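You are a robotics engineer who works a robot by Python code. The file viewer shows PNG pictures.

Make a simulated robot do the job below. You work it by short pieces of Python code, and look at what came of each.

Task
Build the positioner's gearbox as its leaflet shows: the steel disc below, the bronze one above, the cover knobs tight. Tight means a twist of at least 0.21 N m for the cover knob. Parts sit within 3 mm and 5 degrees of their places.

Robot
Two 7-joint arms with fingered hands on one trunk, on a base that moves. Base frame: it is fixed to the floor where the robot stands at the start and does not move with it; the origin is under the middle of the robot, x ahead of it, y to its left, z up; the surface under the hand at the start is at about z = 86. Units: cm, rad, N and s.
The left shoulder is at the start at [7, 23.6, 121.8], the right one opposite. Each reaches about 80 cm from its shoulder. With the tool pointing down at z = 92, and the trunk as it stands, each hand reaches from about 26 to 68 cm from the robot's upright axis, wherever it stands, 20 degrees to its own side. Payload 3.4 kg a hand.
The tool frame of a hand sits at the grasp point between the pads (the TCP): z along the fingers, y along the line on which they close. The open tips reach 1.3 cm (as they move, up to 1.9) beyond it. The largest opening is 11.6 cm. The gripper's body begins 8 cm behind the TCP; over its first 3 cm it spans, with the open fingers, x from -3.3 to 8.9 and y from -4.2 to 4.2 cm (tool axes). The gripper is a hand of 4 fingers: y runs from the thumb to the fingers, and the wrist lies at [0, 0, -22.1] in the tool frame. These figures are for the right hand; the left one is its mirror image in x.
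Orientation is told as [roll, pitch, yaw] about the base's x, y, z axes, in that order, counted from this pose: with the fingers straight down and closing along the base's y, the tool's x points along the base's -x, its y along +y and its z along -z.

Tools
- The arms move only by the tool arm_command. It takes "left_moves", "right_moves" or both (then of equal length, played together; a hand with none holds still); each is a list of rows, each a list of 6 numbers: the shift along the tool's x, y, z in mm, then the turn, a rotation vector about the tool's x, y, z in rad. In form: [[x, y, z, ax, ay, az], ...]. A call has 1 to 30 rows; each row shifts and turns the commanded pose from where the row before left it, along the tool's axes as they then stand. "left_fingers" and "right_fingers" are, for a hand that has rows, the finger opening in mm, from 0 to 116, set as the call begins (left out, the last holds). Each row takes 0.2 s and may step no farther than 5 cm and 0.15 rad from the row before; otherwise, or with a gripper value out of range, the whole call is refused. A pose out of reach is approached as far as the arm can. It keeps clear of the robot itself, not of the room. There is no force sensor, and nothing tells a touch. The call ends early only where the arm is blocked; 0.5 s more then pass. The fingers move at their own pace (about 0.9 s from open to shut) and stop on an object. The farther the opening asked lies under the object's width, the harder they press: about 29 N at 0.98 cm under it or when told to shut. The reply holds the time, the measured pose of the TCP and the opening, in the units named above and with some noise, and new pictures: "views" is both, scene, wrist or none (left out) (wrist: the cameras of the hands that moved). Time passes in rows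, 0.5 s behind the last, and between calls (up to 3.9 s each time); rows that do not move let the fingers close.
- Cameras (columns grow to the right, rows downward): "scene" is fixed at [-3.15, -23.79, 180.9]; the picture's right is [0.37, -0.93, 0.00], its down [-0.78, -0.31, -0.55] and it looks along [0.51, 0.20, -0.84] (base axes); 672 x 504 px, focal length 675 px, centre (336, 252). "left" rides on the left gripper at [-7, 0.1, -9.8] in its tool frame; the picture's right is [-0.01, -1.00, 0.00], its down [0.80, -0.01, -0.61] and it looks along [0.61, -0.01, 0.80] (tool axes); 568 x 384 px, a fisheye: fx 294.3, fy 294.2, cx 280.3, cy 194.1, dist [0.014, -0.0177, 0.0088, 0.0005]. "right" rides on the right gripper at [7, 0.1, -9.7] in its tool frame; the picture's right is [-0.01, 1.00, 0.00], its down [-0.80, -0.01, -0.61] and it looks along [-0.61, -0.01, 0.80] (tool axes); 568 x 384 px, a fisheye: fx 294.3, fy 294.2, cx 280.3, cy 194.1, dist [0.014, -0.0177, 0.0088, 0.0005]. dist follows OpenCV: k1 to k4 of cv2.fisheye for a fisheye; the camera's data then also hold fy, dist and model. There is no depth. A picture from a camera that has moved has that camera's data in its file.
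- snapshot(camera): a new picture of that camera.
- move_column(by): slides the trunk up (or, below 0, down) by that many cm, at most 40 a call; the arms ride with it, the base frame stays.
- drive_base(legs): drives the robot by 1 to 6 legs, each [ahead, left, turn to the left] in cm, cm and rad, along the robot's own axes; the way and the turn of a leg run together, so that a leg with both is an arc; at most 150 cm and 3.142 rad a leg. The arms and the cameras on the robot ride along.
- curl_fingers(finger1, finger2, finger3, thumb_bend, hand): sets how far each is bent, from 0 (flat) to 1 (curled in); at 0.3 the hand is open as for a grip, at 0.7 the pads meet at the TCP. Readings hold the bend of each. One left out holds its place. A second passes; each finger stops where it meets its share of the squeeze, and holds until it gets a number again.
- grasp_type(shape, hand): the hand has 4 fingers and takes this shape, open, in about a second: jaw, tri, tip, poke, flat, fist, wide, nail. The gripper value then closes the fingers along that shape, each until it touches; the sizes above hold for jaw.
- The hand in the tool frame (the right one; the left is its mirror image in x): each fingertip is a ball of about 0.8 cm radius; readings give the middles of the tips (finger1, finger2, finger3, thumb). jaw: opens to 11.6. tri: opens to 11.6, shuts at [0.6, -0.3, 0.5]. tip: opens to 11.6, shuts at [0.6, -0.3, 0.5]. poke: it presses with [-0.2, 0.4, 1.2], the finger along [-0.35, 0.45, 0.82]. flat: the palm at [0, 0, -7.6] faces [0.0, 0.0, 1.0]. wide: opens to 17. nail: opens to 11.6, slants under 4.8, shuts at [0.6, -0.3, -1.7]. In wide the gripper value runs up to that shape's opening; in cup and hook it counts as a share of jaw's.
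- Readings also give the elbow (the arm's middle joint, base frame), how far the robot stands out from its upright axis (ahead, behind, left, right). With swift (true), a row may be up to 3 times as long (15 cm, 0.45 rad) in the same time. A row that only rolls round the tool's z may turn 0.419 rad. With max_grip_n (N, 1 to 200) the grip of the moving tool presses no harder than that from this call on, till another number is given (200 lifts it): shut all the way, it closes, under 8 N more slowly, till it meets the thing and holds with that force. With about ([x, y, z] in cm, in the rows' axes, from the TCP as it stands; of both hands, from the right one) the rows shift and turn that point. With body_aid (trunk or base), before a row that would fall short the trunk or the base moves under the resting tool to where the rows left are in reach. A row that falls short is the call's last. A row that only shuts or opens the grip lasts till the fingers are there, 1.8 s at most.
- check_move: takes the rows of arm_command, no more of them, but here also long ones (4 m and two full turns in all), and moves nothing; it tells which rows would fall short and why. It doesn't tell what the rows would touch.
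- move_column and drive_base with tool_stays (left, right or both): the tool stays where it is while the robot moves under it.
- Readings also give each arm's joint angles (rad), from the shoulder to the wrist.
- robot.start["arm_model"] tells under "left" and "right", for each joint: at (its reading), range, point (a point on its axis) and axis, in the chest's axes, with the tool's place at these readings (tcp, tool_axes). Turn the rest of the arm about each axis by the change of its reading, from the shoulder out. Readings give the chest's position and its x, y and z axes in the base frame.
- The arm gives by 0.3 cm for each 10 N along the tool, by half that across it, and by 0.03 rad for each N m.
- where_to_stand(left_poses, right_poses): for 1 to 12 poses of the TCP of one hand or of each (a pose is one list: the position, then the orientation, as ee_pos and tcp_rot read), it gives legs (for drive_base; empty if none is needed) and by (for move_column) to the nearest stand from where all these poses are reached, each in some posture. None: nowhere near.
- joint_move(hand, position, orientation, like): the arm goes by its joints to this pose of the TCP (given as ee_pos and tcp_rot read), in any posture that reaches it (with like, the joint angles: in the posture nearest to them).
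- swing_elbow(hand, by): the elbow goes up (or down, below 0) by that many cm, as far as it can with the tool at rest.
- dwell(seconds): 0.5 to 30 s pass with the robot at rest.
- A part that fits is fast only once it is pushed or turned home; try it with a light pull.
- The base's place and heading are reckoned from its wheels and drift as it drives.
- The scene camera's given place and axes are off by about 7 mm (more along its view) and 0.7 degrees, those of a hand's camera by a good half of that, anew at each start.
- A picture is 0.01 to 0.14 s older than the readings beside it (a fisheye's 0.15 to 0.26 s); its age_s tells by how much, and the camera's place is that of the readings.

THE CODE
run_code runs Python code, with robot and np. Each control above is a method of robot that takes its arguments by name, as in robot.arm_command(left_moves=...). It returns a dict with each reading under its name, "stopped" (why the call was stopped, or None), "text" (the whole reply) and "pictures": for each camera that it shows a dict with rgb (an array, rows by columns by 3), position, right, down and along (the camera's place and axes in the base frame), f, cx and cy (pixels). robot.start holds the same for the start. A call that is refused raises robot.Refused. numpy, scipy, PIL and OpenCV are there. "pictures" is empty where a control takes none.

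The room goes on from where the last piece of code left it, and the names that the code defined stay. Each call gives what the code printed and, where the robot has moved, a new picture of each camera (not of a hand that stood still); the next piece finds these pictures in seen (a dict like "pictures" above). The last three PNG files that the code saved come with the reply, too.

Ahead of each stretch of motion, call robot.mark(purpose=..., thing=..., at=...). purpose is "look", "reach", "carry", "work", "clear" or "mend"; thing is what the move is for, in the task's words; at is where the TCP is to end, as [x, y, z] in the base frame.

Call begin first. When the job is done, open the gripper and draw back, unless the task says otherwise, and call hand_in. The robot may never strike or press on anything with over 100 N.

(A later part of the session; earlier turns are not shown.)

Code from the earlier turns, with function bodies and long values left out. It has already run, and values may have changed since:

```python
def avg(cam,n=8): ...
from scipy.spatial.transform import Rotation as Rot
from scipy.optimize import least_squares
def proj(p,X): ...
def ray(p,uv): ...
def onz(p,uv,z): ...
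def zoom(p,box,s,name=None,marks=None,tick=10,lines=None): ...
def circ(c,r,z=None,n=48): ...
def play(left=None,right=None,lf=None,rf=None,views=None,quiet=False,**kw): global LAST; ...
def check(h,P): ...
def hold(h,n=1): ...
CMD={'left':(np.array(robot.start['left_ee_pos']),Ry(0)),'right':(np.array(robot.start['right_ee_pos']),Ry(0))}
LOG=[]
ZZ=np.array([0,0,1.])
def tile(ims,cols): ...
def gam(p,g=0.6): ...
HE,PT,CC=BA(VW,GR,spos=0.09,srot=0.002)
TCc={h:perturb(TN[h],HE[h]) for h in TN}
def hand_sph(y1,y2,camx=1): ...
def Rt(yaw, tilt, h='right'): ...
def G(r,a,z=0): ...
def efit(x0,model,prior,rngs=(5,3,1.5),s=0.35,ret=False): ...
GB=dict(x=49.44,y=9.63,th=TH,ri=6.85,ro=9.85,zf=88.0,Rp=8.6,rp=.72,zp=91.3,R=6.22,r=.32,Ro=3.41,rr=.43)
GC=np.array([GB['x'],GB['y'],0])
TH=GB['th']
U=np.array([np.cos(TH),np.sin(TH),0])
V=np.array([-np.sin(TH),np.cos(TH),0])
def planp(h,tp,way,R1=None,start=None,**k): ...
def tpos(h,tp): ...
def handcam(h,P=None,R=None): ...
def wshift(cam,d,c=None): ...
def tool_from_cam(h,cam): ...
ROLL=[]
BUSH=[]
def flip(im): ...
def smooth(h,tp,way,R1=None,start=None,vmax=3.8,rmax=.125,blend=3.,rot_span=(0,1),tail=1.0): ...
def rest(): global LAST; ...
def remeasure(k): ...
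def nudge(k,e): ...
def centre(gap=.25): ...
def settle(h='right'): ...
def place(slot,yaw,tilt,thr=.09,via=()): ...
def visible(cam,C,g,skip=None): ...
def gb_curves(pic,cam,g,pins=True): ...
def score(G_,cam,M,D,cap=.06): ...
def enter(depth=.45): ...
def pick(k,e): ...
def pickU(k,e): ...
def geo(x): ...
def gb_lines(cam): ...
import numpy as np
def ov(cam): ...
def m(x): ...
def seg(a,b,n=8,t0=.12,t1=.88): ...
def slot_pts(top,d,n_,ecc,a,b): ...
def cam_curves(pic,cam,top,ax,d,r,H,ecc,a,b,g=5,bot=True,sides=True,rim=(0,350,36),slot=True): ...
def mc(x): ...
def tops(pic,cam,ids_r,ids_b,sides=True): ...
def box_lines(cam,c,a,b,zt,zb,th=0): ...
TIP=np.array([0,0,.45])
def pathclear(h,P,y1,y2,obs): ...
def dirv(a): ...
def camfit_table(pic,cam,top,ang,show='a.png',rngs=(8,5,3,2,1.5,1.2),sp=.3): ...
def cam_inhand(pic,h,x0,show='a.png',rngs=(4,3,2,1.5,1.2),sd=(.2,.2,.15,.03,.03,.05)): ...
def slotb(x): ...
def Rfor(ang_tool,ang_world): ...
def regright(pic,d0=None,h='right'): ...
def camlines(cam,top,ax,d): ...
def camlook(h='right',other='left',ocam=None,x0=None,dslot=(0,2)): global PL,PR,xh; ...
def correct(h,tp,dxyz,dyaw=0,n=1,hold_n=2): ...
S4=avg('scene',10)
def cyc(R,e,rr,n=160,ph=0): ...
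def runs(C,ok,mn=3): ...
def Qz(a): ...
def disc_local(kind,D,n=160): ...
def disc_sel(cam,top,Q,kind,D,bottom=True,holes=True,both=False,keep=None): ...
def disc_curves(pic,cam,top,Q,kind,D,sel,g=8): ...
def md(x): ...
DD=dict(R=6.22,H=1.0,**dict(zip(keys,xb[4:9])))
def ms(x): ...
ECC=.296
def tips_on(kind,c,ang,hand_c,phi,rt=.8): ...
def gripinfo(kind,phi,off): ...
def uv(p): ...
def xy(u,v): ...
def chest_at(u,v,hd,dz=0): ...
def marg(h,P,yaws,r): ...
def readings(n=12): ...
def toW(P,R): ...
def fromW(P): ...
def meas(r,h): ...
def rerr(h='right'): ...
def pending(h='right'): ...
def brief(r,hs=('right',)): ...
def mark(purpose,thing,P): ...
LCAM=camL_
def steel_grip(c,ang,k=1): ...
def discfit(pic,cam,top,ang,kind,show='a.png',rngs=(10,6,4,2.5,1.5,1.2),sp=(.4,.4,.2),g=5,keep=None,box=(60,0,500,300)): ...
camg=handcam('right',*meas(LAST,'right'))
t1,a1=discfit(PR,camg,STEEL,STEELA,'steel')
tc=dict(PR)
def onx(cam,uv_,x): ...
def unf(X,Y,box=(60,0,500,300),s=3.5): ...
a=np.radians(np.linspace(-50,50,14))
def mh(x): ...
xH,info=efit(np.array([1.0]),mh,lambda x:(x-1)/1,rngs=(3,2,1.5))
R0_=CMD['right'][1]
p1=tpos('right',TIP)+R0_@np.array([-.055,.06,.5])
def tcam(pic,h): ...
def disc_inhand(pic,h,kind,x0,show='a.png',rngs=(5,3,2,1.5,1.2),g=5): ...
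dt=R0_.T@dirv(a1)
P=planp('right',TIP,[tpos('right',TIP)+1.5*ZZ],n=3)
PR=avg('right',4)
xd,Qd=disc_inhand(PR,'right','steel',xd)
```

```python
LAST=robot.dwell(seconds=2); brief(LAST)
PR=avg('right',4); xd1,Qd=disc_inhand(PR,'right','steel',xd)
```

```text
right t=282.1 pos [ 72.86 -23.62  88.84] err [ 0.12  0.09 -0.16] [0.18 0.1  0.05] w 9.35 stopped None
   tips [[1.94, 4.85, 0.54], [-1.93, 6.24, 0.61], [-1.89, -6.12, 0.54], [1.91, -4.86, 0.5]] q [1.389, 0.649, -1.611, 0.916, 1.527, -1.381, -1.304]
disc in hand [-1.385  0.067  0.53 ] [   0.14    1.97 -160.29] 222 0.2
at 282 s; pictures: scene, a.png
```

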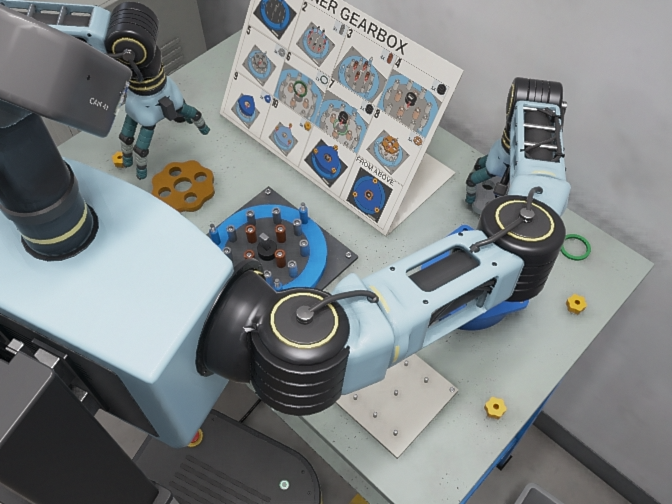

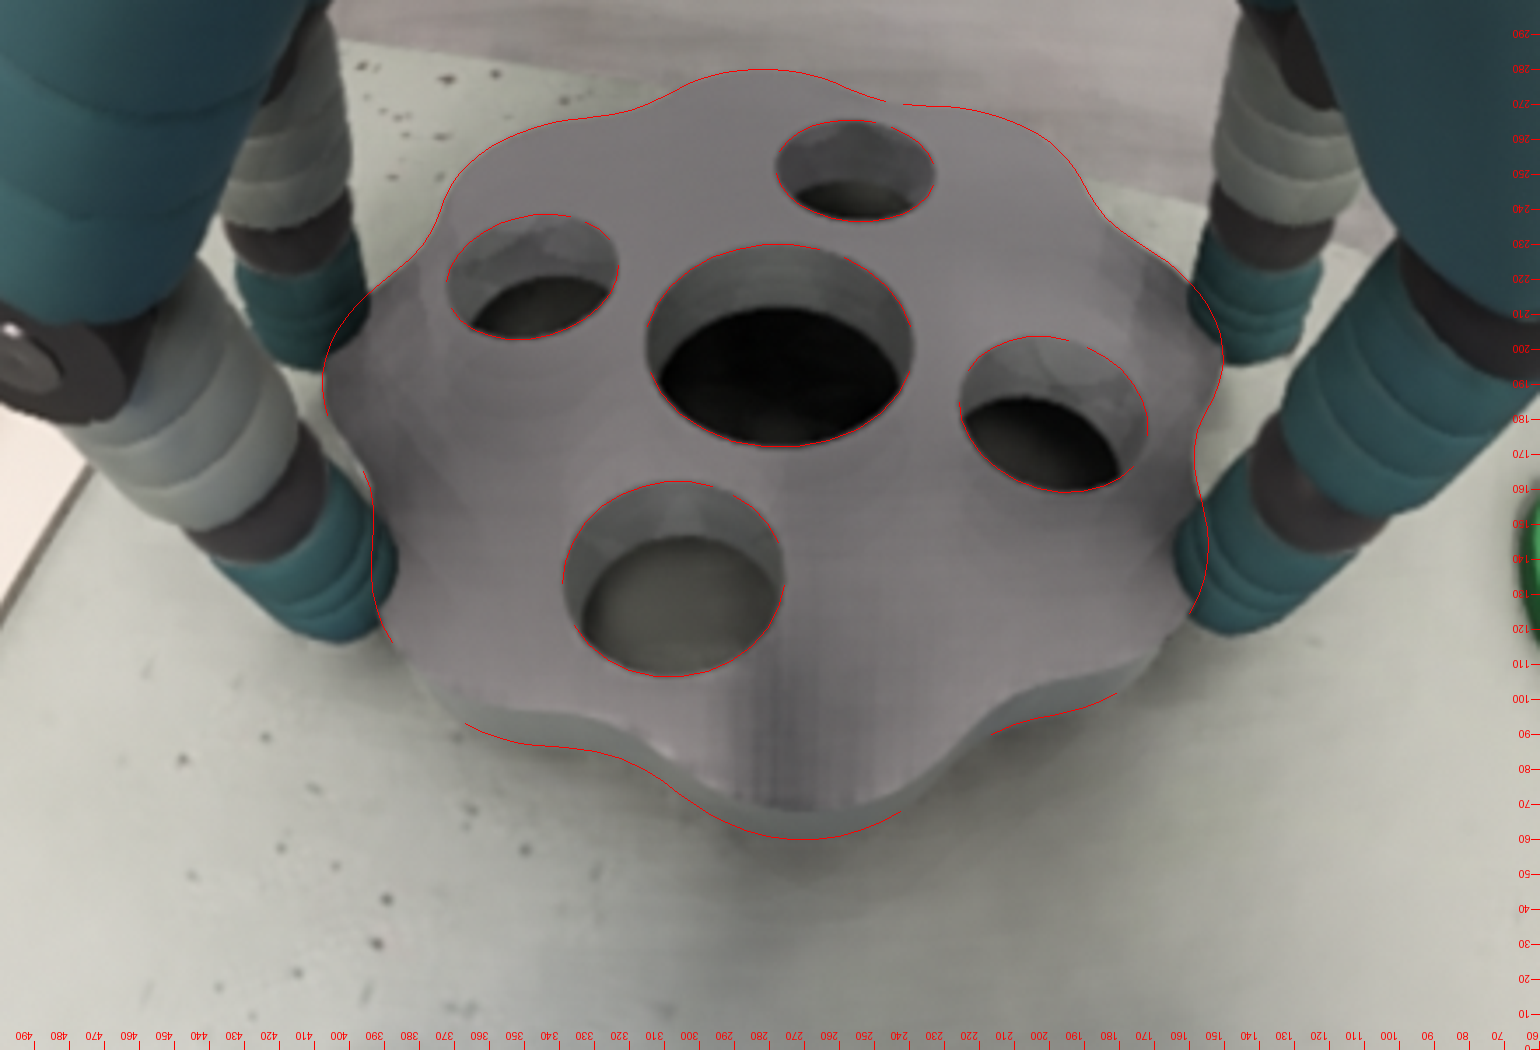

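```python
xd=xd1
def discbot(x,Q): return x[:3]-DD['H']*Q[:,2]
SEAT1=np.r_[(GC-ECC*V)[:2],88.095]
R1_=Qz(TH-np.pi/2)@Qd.T; tp=discbot(xd,Qd); p0=tpos('right',tp); print(np.degrees(Rot.from_matrix(R1_@Rt(-70,0).T).as_rotvec()))
tgt=np.r_[SEAT1[:2],91.15+.6]-np.array([.05,.05,-.15])
P=smooth('right',tp,[np.r_[(p0-1.5*U)[:2],93.],np.r_[xy(55,7),94.8],np.r_[tgt[:2],94.8],tgt],R1_,blend=3,rot_span=(.3,.88),vmax=3.0,rmax=.12)
print(len(P),check('right',P)); print(np.array([np.r_[uv(p_[0]+p_[1]@tp),(p_[0]+p_[1]@tp)[2],uv(p_[0]+p_[1]@[9.5,0,-10])] for p_ in P]).round(1))
```

```text
[-1.97488479 -0.0387916  -0.29257937]
25 every row is in reach
right fingertips at the last pose, as now bent (base frame): [[54.4, 13.3, 93.1], [55.5, 9.4, 93.1], [43.2, 10.0, 93.1], [44.6, 13.7, 93.1]]
[[77.3  6.7 88.3 67.   3.4]
 [76.8  6.7 90.  66.5  3.4]
 [75.7  6.8 92.1 65.4  3.4]
 [73.7  6.8 93.2 63.4  3.4]
 [71.4  6.8 93.4 61.1  3.4]
 [69.2  6.8 93.6 58.9  3.4]
 [66.8  6.9 93.8 56.5  3.5]
 [64.5  6.9 94.  54.   4.1]
 [62.3  6.9 94.2 51.5  5.3]
 [59.9  6.9 94.4 49.   6.6]
 [57.6  7.  94.6 46.7  8. ]
 [55.4  7.6 94.7 44.6  9.9]
 [53.7  9.1 94.8 43.3 12.6]
 [52.4 11.  94.8 42.5 15.8]
 [51.2 13.  94.8 41.8 18.9]
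 [49.9 15.  94.8 41.3 22. ]
 [48.7 16.8 94.8 40.9 24.8]
 [47.5 18.8 94.8 40.6 27.6]
 [46.2 20.8 94.8 40.4 30.4]
 [44.9 22.8 94.8 40.3 33. ]
 [43.8 24.6 94.8 39.9 35.2]
 [42.5 26.6 94.5 38.6 37.1]
 [41.9 27.5 93.3 38.1 38. ]
 [41.8 27.6 92.3 38.  38.2]
 [41.8 27.6 91.9 38.  38.2]]
at 282 s; pictures: scene
```

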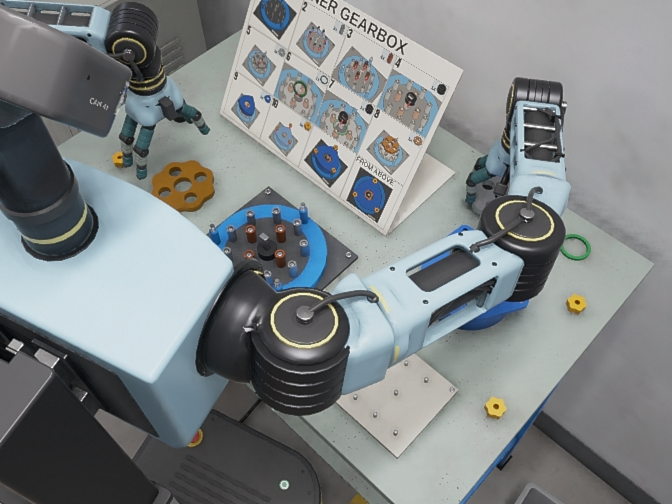

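```python
mark('carry','steel disc',P[-1][0])
play(right=P+[P[-1]]); rest(); print(rerr().round(2),pending())
PR=avg('right',4); PL=avg('left',6); xd,Qd=disc_inhand(PR,'right','steel',xd,show=None)
def disc_hides(cam,top,Q,kind,X,m=.12):
    o=np.asarray(cam['position']); p=cyc(DD['R'],DD['e'],DD['rr'],360,np.pi/8 if kind=='bronze' else 0)[0]; pa=np.arctan2(p[:,1],p[:,0]); pr_=np.hypot(*p.T)
    ol=(o-top)@Q; Xl=(X-top)@Q; hid=np.zeros(len(X),bool)
    for z in(0,-DD['H']/2,-DD['H']):
        t=(z-ol[2])/(Xl[:,2]-ol[2]); Y=ol[:2]+(Xl[:,:2]-ol[:2])*t[:,None]; rr=np.hypot(*Y.T)
        ins=rr<np.interp(np.arctan2(Y[:,1],Y[:,0]),pa,pr_,period=2*np.pi)+m
        ins&=rr>DD['rc']-m
        for k in range(4): ins&=np.linalg.norm(Y-DD['Rh']*dirv(k*np.pi/2)[:2],axis=1)>DD['rh']-m
        hid|=ins&(t<1)
    return hid
def gb_masked(pic,cam,hide,cache,key):
    M=gb_curves(pic,cam,dict(GB,rollers=ROLL,bushes=BUSH))
    if key not in cache: cache[key]=[hide(m_[2]) for m_ in M]
    return [(m_[0],m_[1],m_[2],m_[3],m_[4],np.where(hd_,1e9,m_[5])) for m_,hd_ in zip(M,cache[key])]
def disclook(h,kind,seat,other,ocam,d0=None,box=(60,0,500,300)):
    global xd,Qd,PR,PL,camW,camO
    PR=avg(h,4); PL=avg(other,6); xd,Qd=disc_inhand(PR,h,kind,xd,show=None)
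    cam0=handcam(h,*meas(LAST,h)); pp=meas(LAST,h)[0]; x=np.zeros(6) if d0 is None else d0
    for it in range(2):
        cam=wshift(cam0,x,pp); Pf,Rf=tool_from_cam(h,cam); top=Pf+Rf@xd[:3]; Q=Rf@Qd; cache={}
        def m(x): return gb_masked(PR,wshift(cam0,x,pp),lambda X:disc_hides(cam,top,Q,kind,X),cache,0)
        x,info=efit(x,m,lambda x:np.r_[x[:3]/.2,x[3:]/.008],rngs=(5,3,2) if it==0 else (2,1.5,1.2))
    cam=wshift(cam0,x,pp); Pf,Rf=tool_from_cam(h,cam); top=Pf+Rf@xd[:3]; Q=Rf@Qd; bot=top-DD['H']*Q[:,2]; e=bot-seat; camW=cam
    yaw=(np.degrees(np.arctan2(Q[:,0]@V,Q[:,0]@U))+45)%90-45
    print('reg',x.round(3),info['n'],round(info['med'],2))
    print('disc bottom - seat: U %.3f V %.3f  z %.3f (%.2f over rollers) yaw %.2f tilt'%(e@U,e@V,e[2],bot[2]-91.15,yaw),np.degrees([Q[:,2]@U,Q[:,2]@V]).round(2))
    ls=[]
    for m_ in m(x):
        ok=np.broadcast_to(m_[5],len(m_[2]))<1e8; ls+=[proj(cam,s_) for s_ in runs(m_[2],ok,2)]
    flip(zoom(dict(PR,rgb=gam(PR,.8)),box,3.8,lines=ls)).save('a.png')
    camO=ocam; c=proj(ocam,GC+91.5*ZZ).astype(int); L=disc_local(kind,DD)[0][0]; L=np.r_[L,L[:1]]
    flip(zoom(dict(PL,rgb=gam(PL,.8)),(c[0]-85,max(0,c[1]-50),c[0]+85,min(384,c[1]+45)),9,lines=[proj(ocam,top+L@Q.T),proj(ocam,bot+L@Q.T)]+[proj(ocam,circ(G(6.22,40*i-10,91.15),.7)) for i in range(9)])).save('b.png')
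    return e,yaw,Q,x
e,yaw,Q,x=disclook('right','steel',SEAT1,'left',LCAM)
```

```text
right t=287.9 pos [49.36 10.6  93.55] err [ 0.08 -0.1   0.07] [-0.04 -0.09  0.41] w 0.01 stopped None
   tips [[1.9, 0.36, 0.54], [-1.92, 0.59, 0.61], [-1.97, -0.51, 0.53], [1.74, -0.52, 0.4]] q [1.424, 0.36, -1.66, 2.018, 1.398, -1.559, 1.621]
[ 0.06 -0.08  0.06] [0. 0. 0.]
disc in hand [-1.315 -0.005  0.264] [   0.44    3.94 -163.31] 38 0.31
disc in hand [-1.345 -0.077  0.267] [  -0.67    4.69 -165.32] 40 0.33
reg [-0.226  0.016  0.078  0.001 -0.007 -0.005] 108 0.19
disc bottom - seat: U -0.297 V -0.128  z 4.202 (1.15 over rollers) yaw 5.20 tilt [-0.16 -3.  ]
at 288 s; pictures: scene, right, a.png, b.png
```

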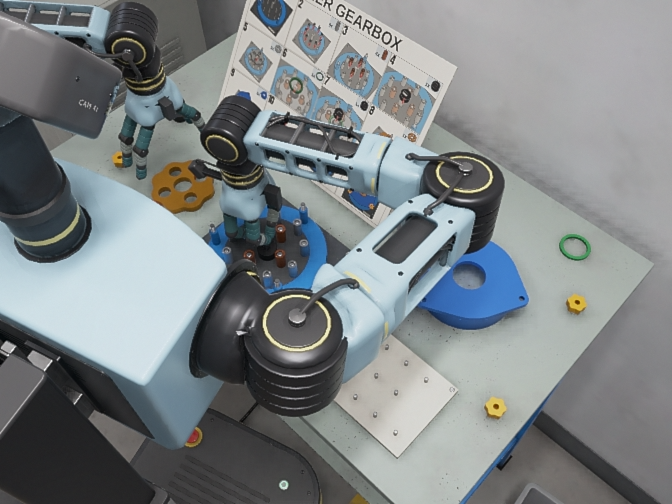

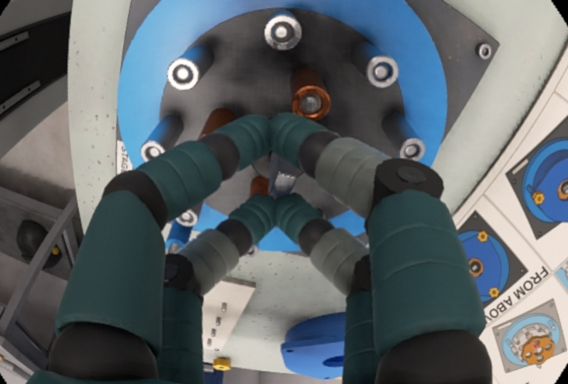

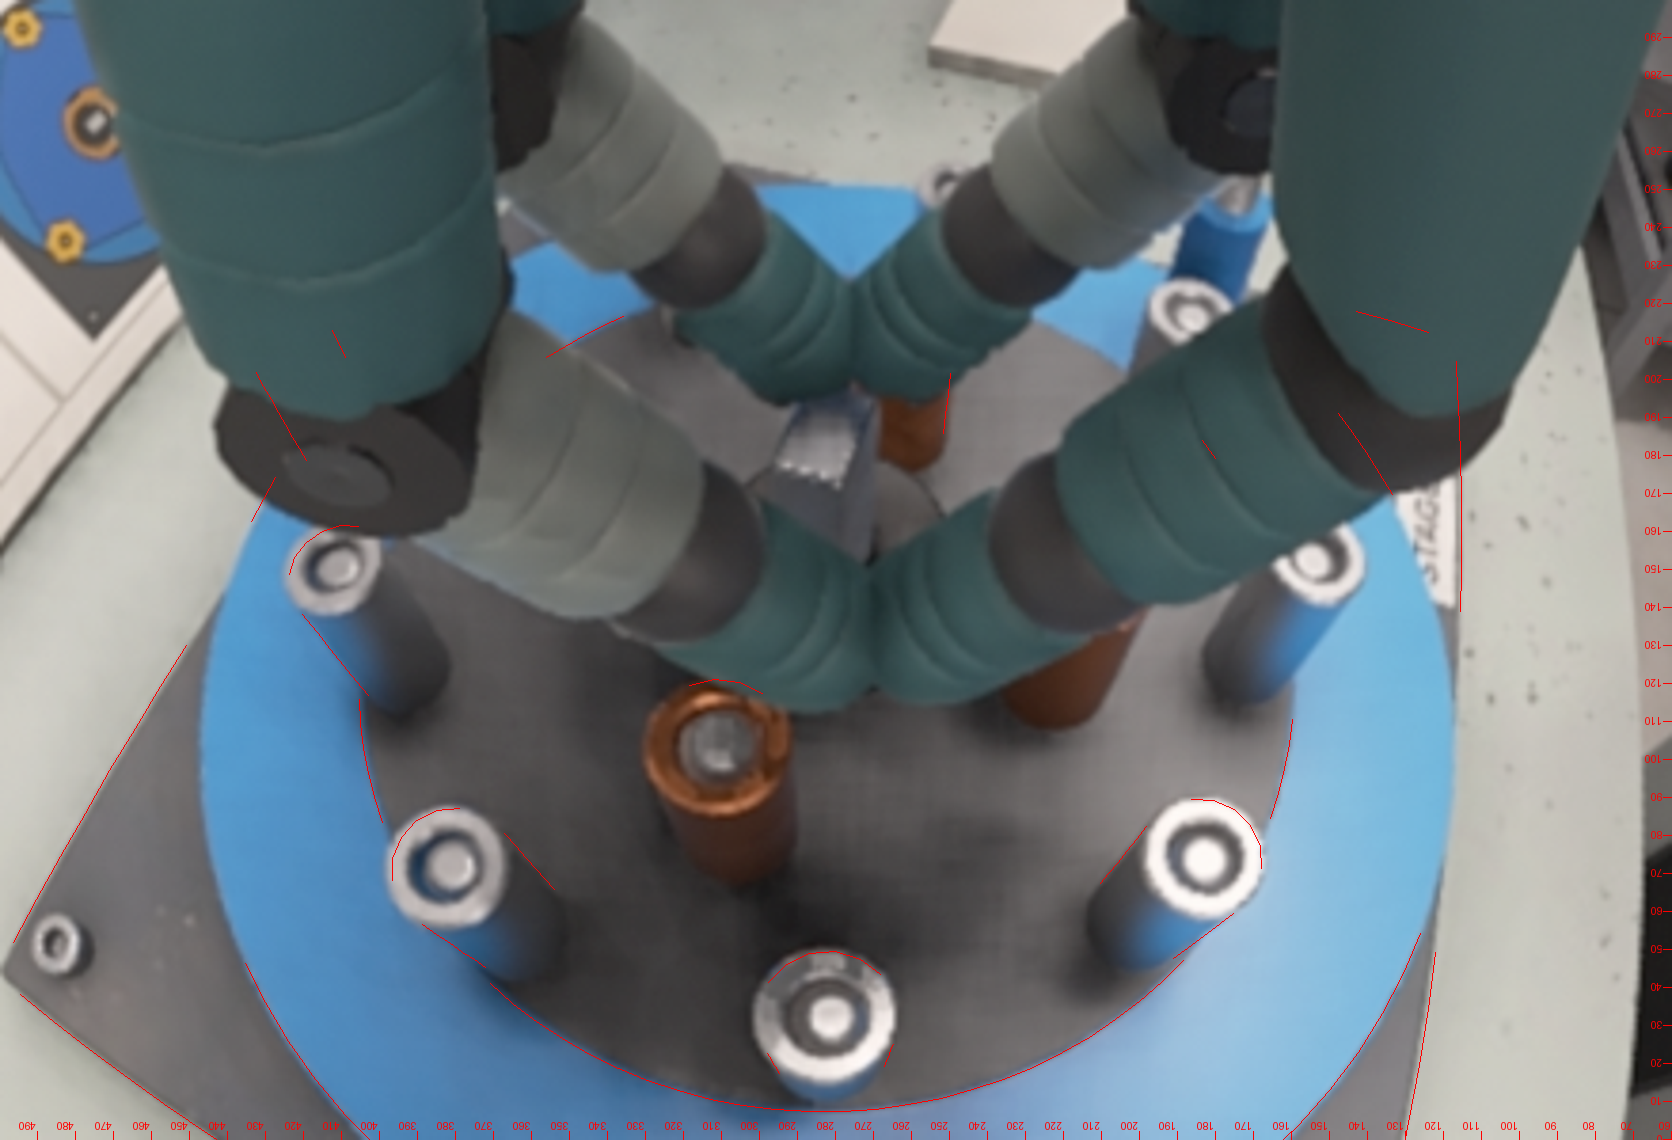

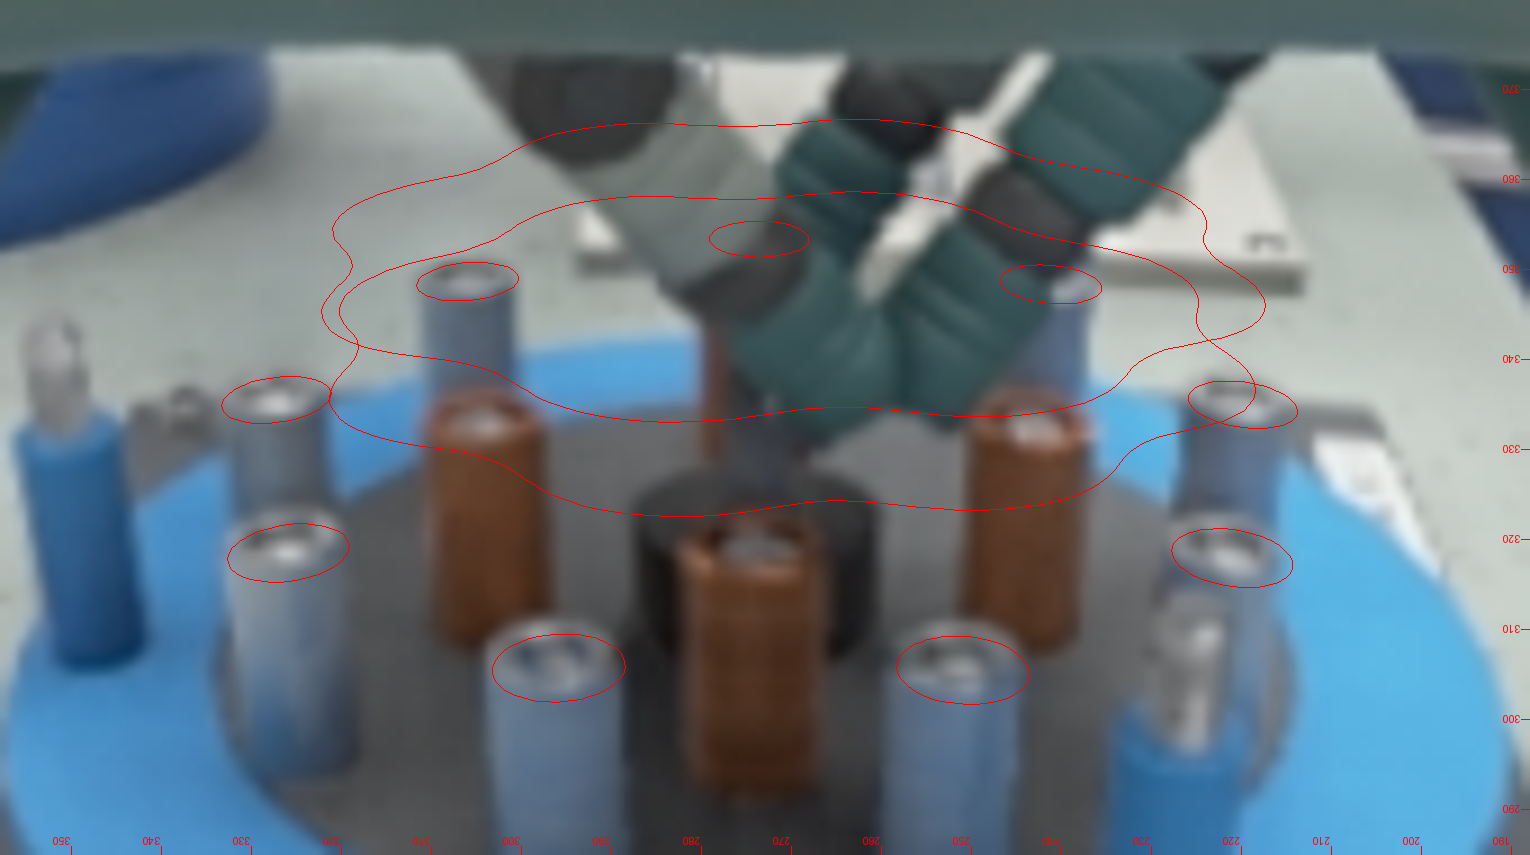

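```python
S5=avg('scene',8)
tile([zoom(S4,(300,0,672,380),2.5),zoom(S5,(300,0,672,380),2.5)],2).save('a.png')
tile([flip(zoom(PR,(180,220,568,384),3)),],1).save('b.png')
flip(zoom(PL,(200,150,568,384),3.5)).save('c.png')
print(LOG[-1] if not isinstance(LOG[-1],dict) else LOG[-1].keys())
```

```text
dict_keys(['stopped', 'text', 'clock', 'left_ee_pos', 'left_tcp_rot', 'left_grip_width', 'left_shape', 'left_bend', 'left_fingertips', 'left_joint angles', 'left_elbow', 'right_ee_pos', 'right_tcp_rot', 'right_grip_width', 'right_shape', 'right_bend', 'right_fingertips', 'right_joint angles', 'right_elbow', "right joints allow a turn about the tool's z of", 'trunk travel left (down, up)', 'robot x, y, heading', 'stands out', 'chest position', 'chest axes'])
at 288 s; pictures: a.png, b.png, c.png
```

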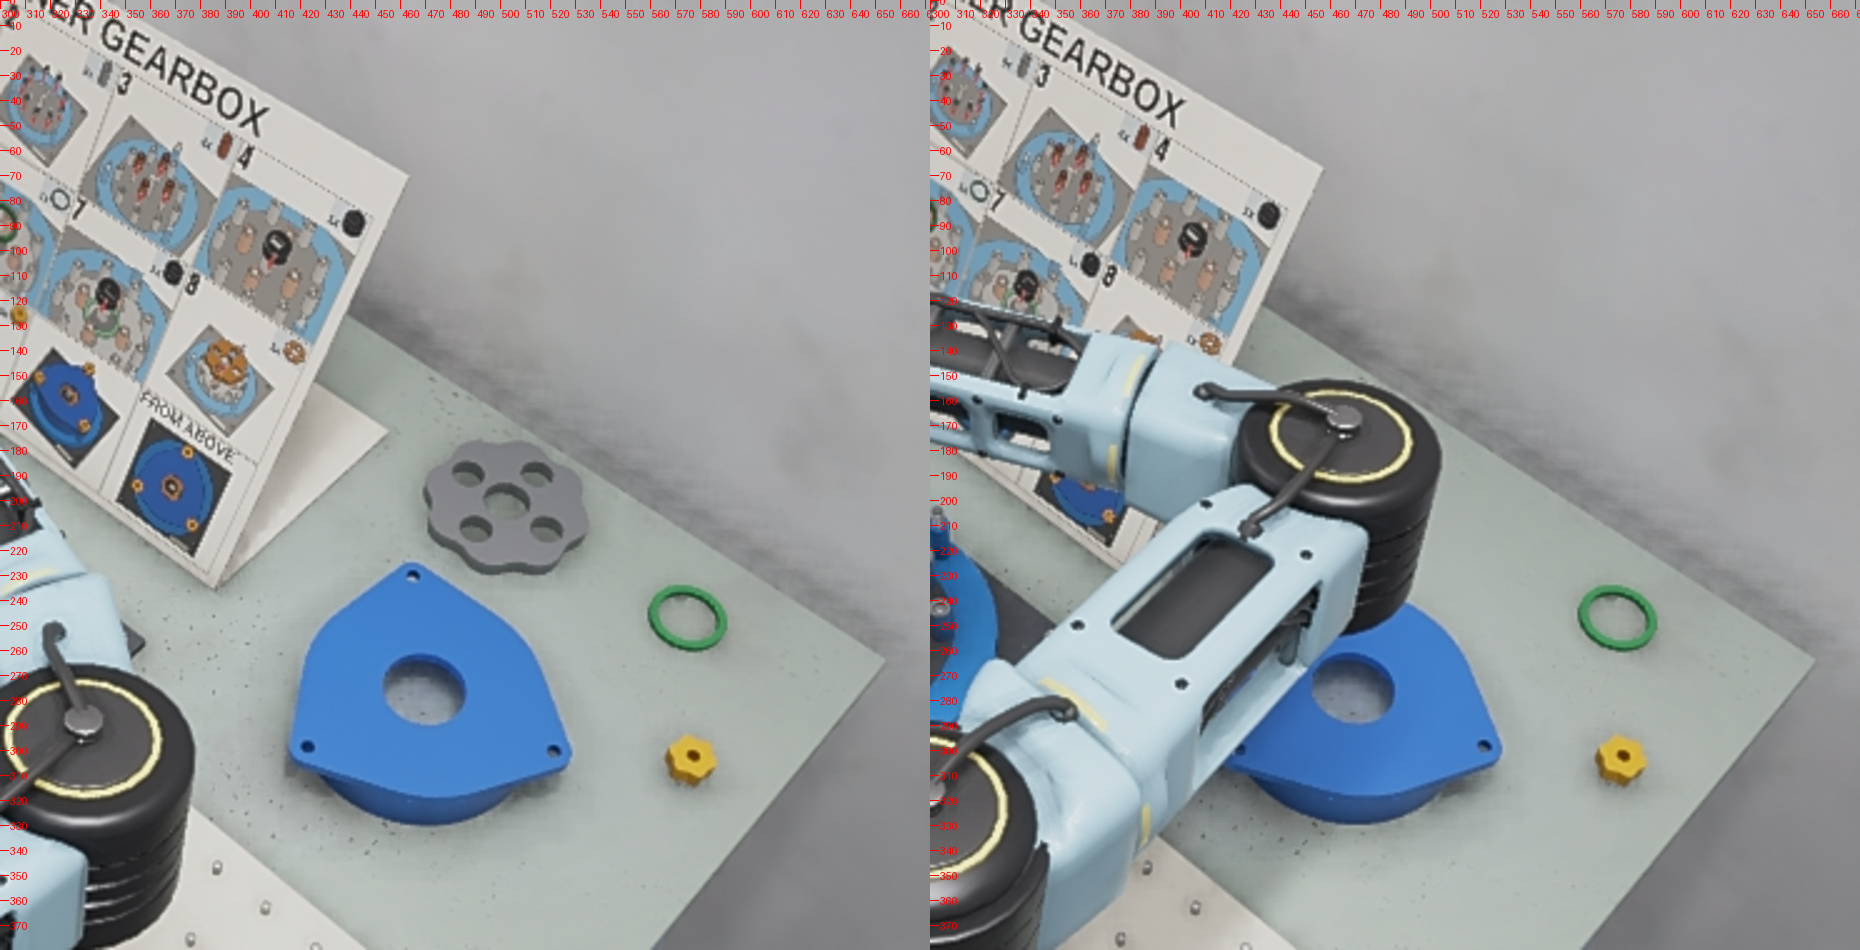

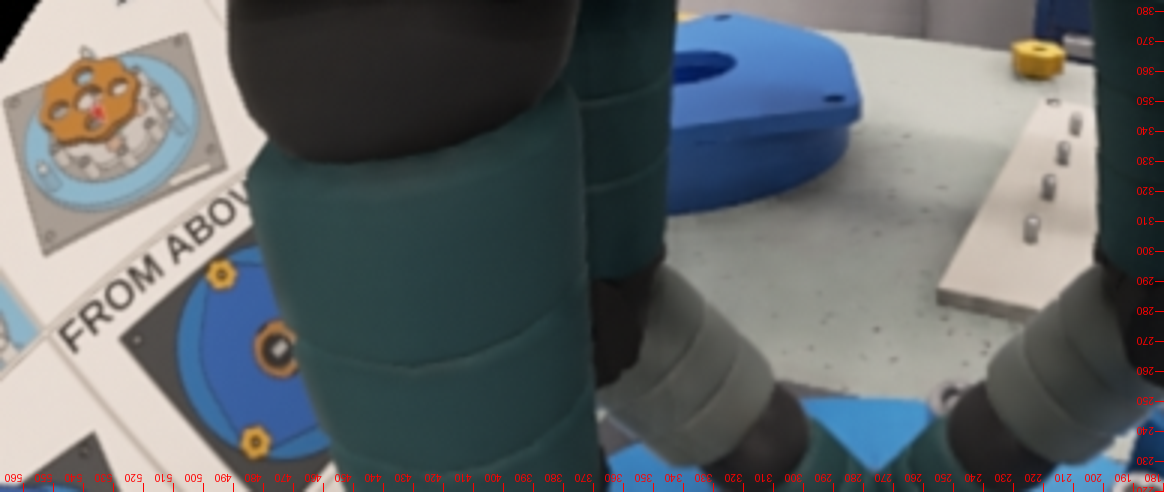

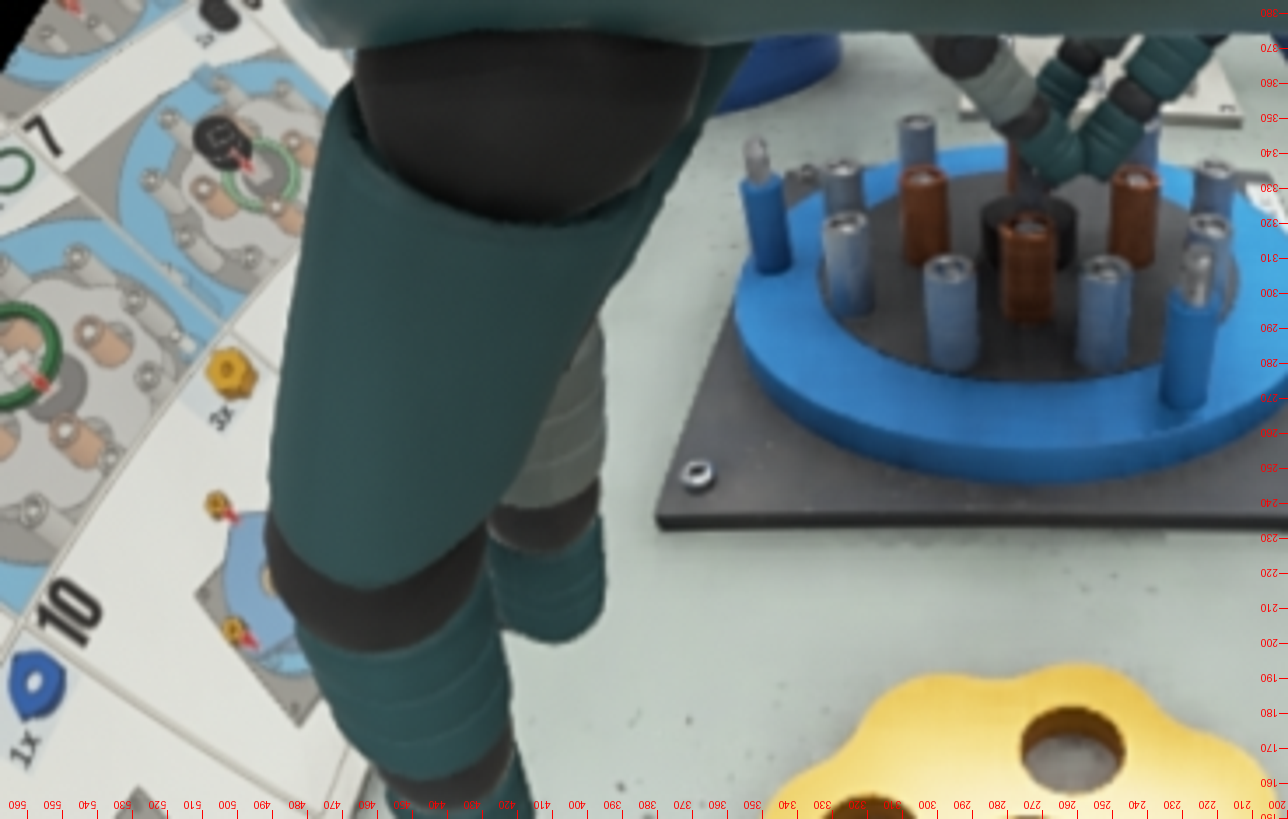

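```python
p0=tpos('right',TIP); tgt=np.r_[xy(60,4),101.]
P=smooth('right',TIP,[p0+5*ZZ,np.r_[xy(52,8),101.],tgt],Rt(15,0),blend=4,rot_span=(.15,.95))
print(len(P),check('right',P))
mark('mend','steel disc',P[-1][0])
play(right=P[:2],quiet=True) if False else None
play(right=P+[P[-1]],rf=134); rest()
S5=avg('scene',8); PR=avg('right',6)
zoom(S5,(330,100,600,340),4).save('a.png'); flip(zoom(PR,(0,0,568,384),3)).save('b.png')
```

```text
18 every row is in reach
right fingertips at the last pose, as now bent (base frame): [[55.5, -17.9, 101.1], [59.3, -18.3, 101.1], [59.1, -19.4, 101.1], [55.5, -19.0, 101.2]]
right t=293.5 pos [ 57.07 -18.96 101.49] err [0.19 0.56 0.04] [ 0.01  0.06 -0.04] w 13.17 stopped None
   tips [[1.88, 7.48, -0.06], [-1.92, 7.58, -0.01], [-1.9, -7.46, 0.02], [1.88, -7.48, 0.01]] q [1.492, 1.196, -1.442, 1.948, 1.557, -1.658, -0.778]
at 294 s; pictures: scene, right, a.png, b.png
```

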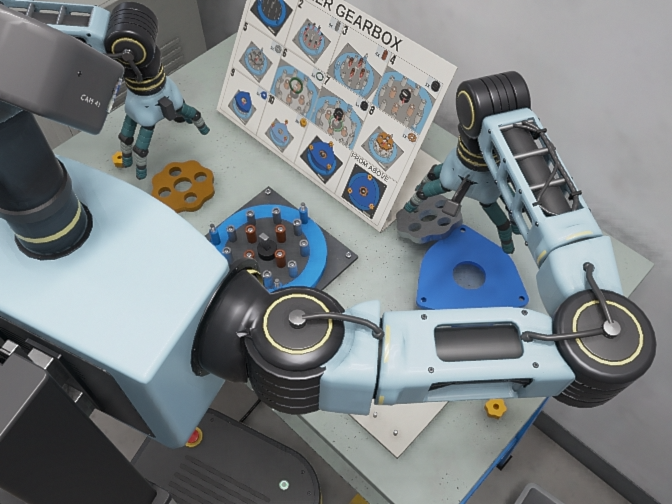

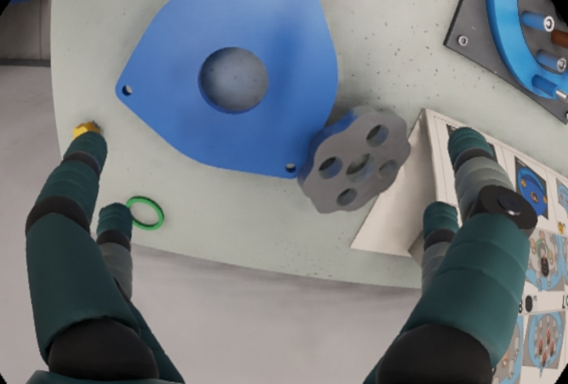

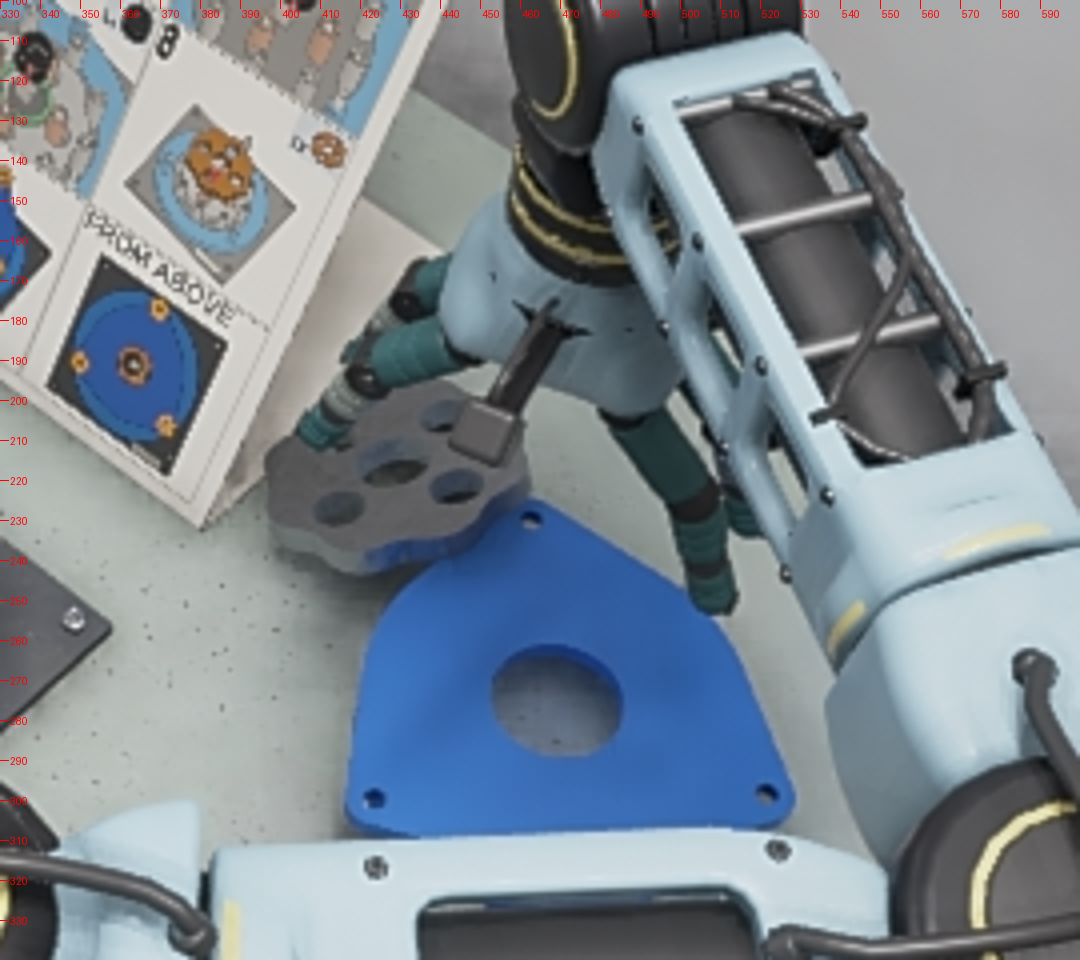

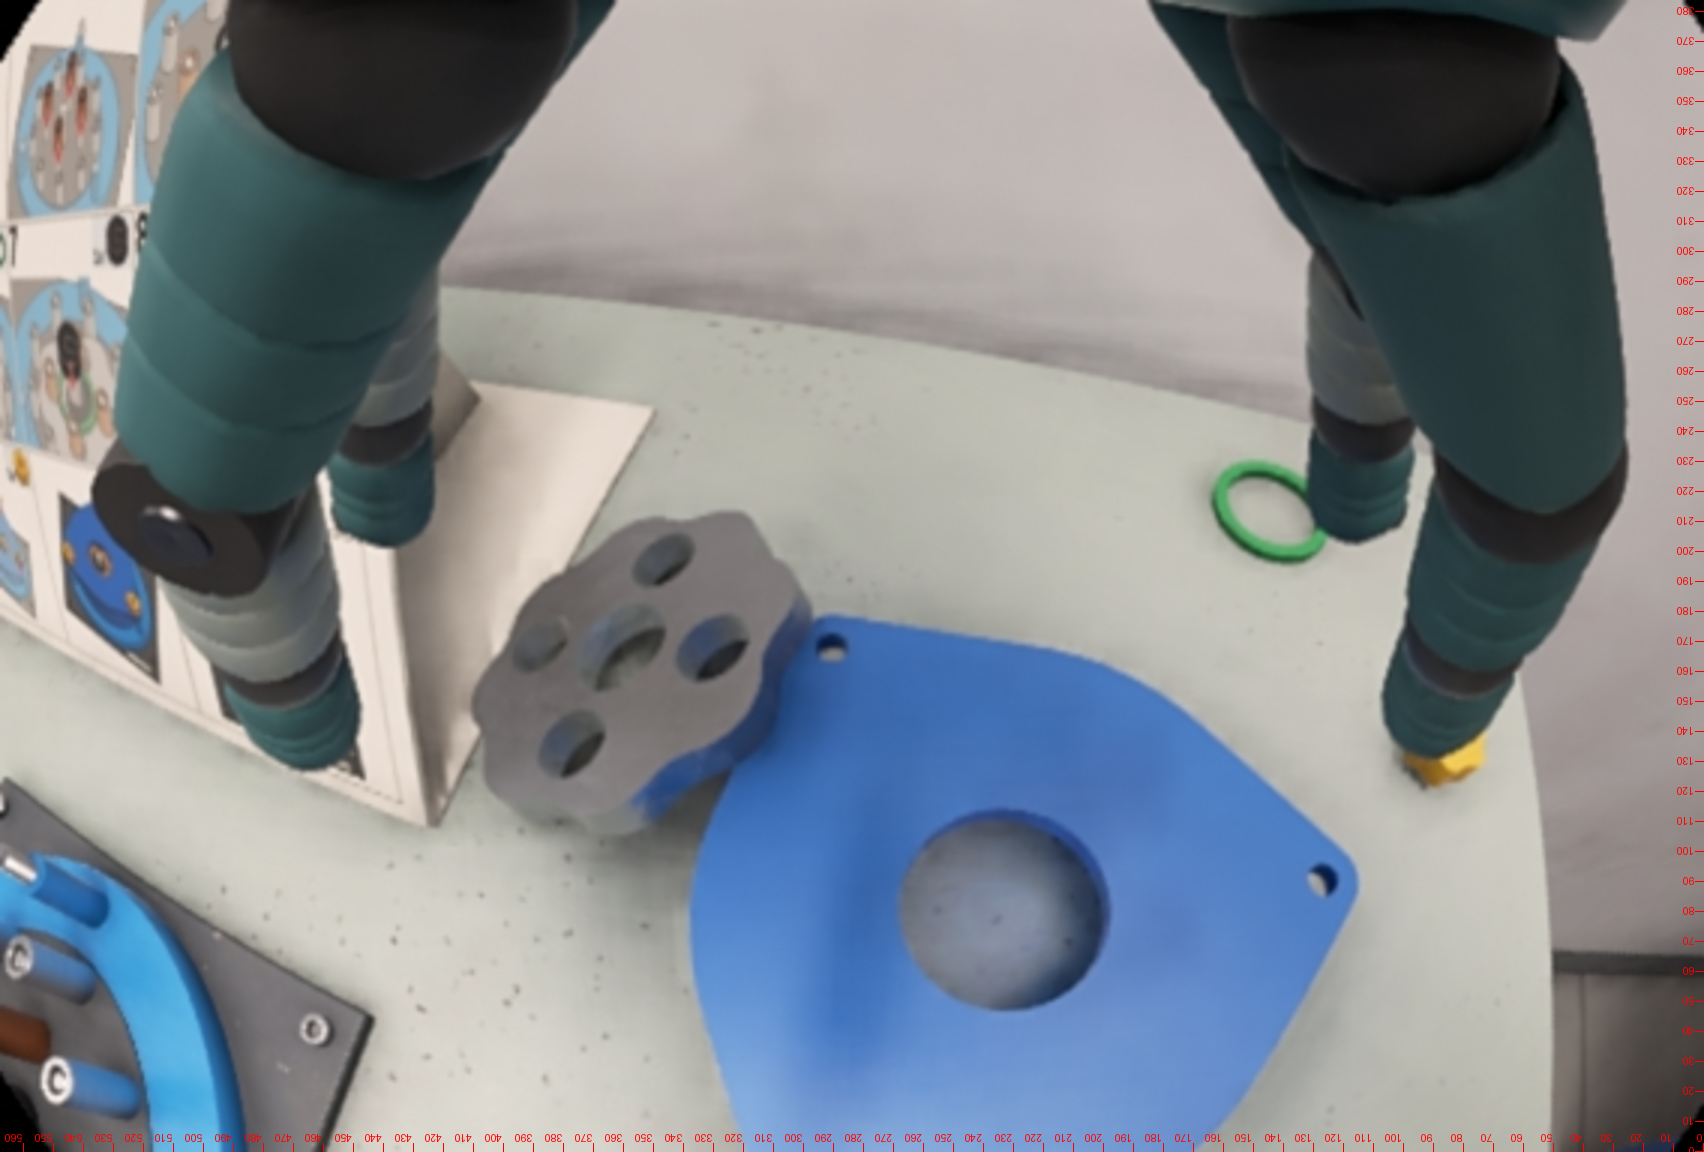

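```python
print(rerr().round(2))
cam0=handcam('right',*meas(LAST,'right')); FV=(PR,cam0)
def unf3(X,Y): return np.array([568-X/3-.5,384-Y/3-.5])
obsR=dict(far=unf3(663,561),left=unf3(540,643),near=unf3(572,743),right=unf3(713,648),c=unf3(623,647))
def uns(X,Y): return np.array([330+X/4-.5,100+Y/4-.5])
obsS=dict(near=uns(339,508),right=uns(456,487),c=uns(393,463),far=uns(447,416))
def dpose(x): return x[:3],Rot.from_rotvec(x[3:]).as_matrix()@Qz(TH)
loc=dict(far=[3.41,0,0],left=[0,3.41,0],near=[-3.41,0,0],right=[0,-3.41,0],c=[0,0,0])
def f(x):
    t,Q=dpose(x); return np.concatenate([proj(cam0,t+Q@np.array(loc[k]))-obsR[k] for k in obsR]+[proj(CC[0],t+Q@np.array(loc[k]))-obsS[k] for k in obsS])
s_=least_squares(f,np.r_[xy(64,11),89,-.3*U]); print(s_.x.round(2),np.abs(s_.fun).max().round(2))
t,Q=dpose(s_.x); selR=disc_sel(cam0,t,Q,'steel',DD); selS=disc_sel(CC[0],t,Q,'steel',DD)
def m(x):
    t,Q=dpose(x[:6]); return disc_curves(PR,cam0,t,Q,'steel',DD,selR,g=5)+disc_curves(S5,wshift(CC[0],np.r_[x[6:9],0,0,0]),t,Q,'steel',DD,selS,g=5)
xf,info=efit(np.r_[s_.x,0,0,0],m,lambda x:x[6:]/.15,rngs=(3,2,1.5,1.2)); t,Q=dpose(xf[:6]); TUV=np.array([U,V,ZZ])
print(xf.round(3),info['n'],info['med']); print('centre',TUV@t,'\naxes (u,v,z)\n',(TUV@Q).round(3),'tilt',np.degrees(np.arccos(Q[2,2])))
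L=disc_local('steel',DD)[0][0]; B=t+L@Q.T-DD['H']*Q[:,2]; print('lowest',(TUV@B[B[:,2].argmin()]).round(2))
tile([flip(zoom(PR,(280,90,430,230),6,lines=[proj(m_[1],m_[2]) for m_ in m(xf) if m_[0] is PR])),zoom(S5,(385,180,475,255),11,lines=[proj(m_[1],m_[2]) for m_ in m(xf) if m_[0] is S5])],2).save('a.png')
for nm,p_ in(('front corner',unf3(436,826)),('foot corner',unf3(654,407))): print(nm,uv(onz(cam0,p_,86.25)).round(1))
print('front corner scene',uv(onz(CC[0],uns(203,528),86.2)).round(1))
vL=uv(onz(CC[0],uns(203,528),86.2))[1]
def onv(cam,p_,v):
    o=np.asarray(cam['position']); d=ray(cam,p_); d=d[1] if isinstance(d,tuple) else d; return TUV@(o+d*(v-o@V)/(d@V))
print('top corner',onv(CC[0],np.array([457,66.5]),vL).round(1),'old',onv(CC[0],np.array([463,70]),16.8).round(1))
for nm,p_ in(('H0',unf3(832,646)),('H2',unf3(1322,880)),('C',unf3(1004,909))): print(nm,onz(cam0,p_,89.89).round(2),uv(onz(cam0,p_,89.89)).round(1))
```

```text
[0.19 0.55 0.04]
[ 65.05 -12.83  89.15  -0.33   0.18  -0.01] 0.99
[ 65.09  -12.753  89.17   -0.337   0.172  -0.01    0.262   0.313  -0.179] 473 0.19683903243279394
centre [64.9561916  13.41591217 89.17011674] 
axes (u,v,z)
 [[ 1.     0.004  0.029]
 [-0.015  0.93   0.368]
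 [-0.026 -0.368  0.929]] tilt 21.672515153550663
lowest [66.68 18.04 86.1 ]
front corner [58.6 18. ]
foot corner [77.7 18.2]
front corner scene [58.7 18.1]
top corner [ 73.7  18.1 112.4] old [ 73.4  16.8 112.7]
H0 [ 63.74 -18.95  89.89] [66.1  7.2]
H2 [ 54.48 -30.52  89.89] [62.  -7.1]
C [ 55.69 -22.03  89.89] [59.9  1.2]
at 294 s; pictures: a.png
```

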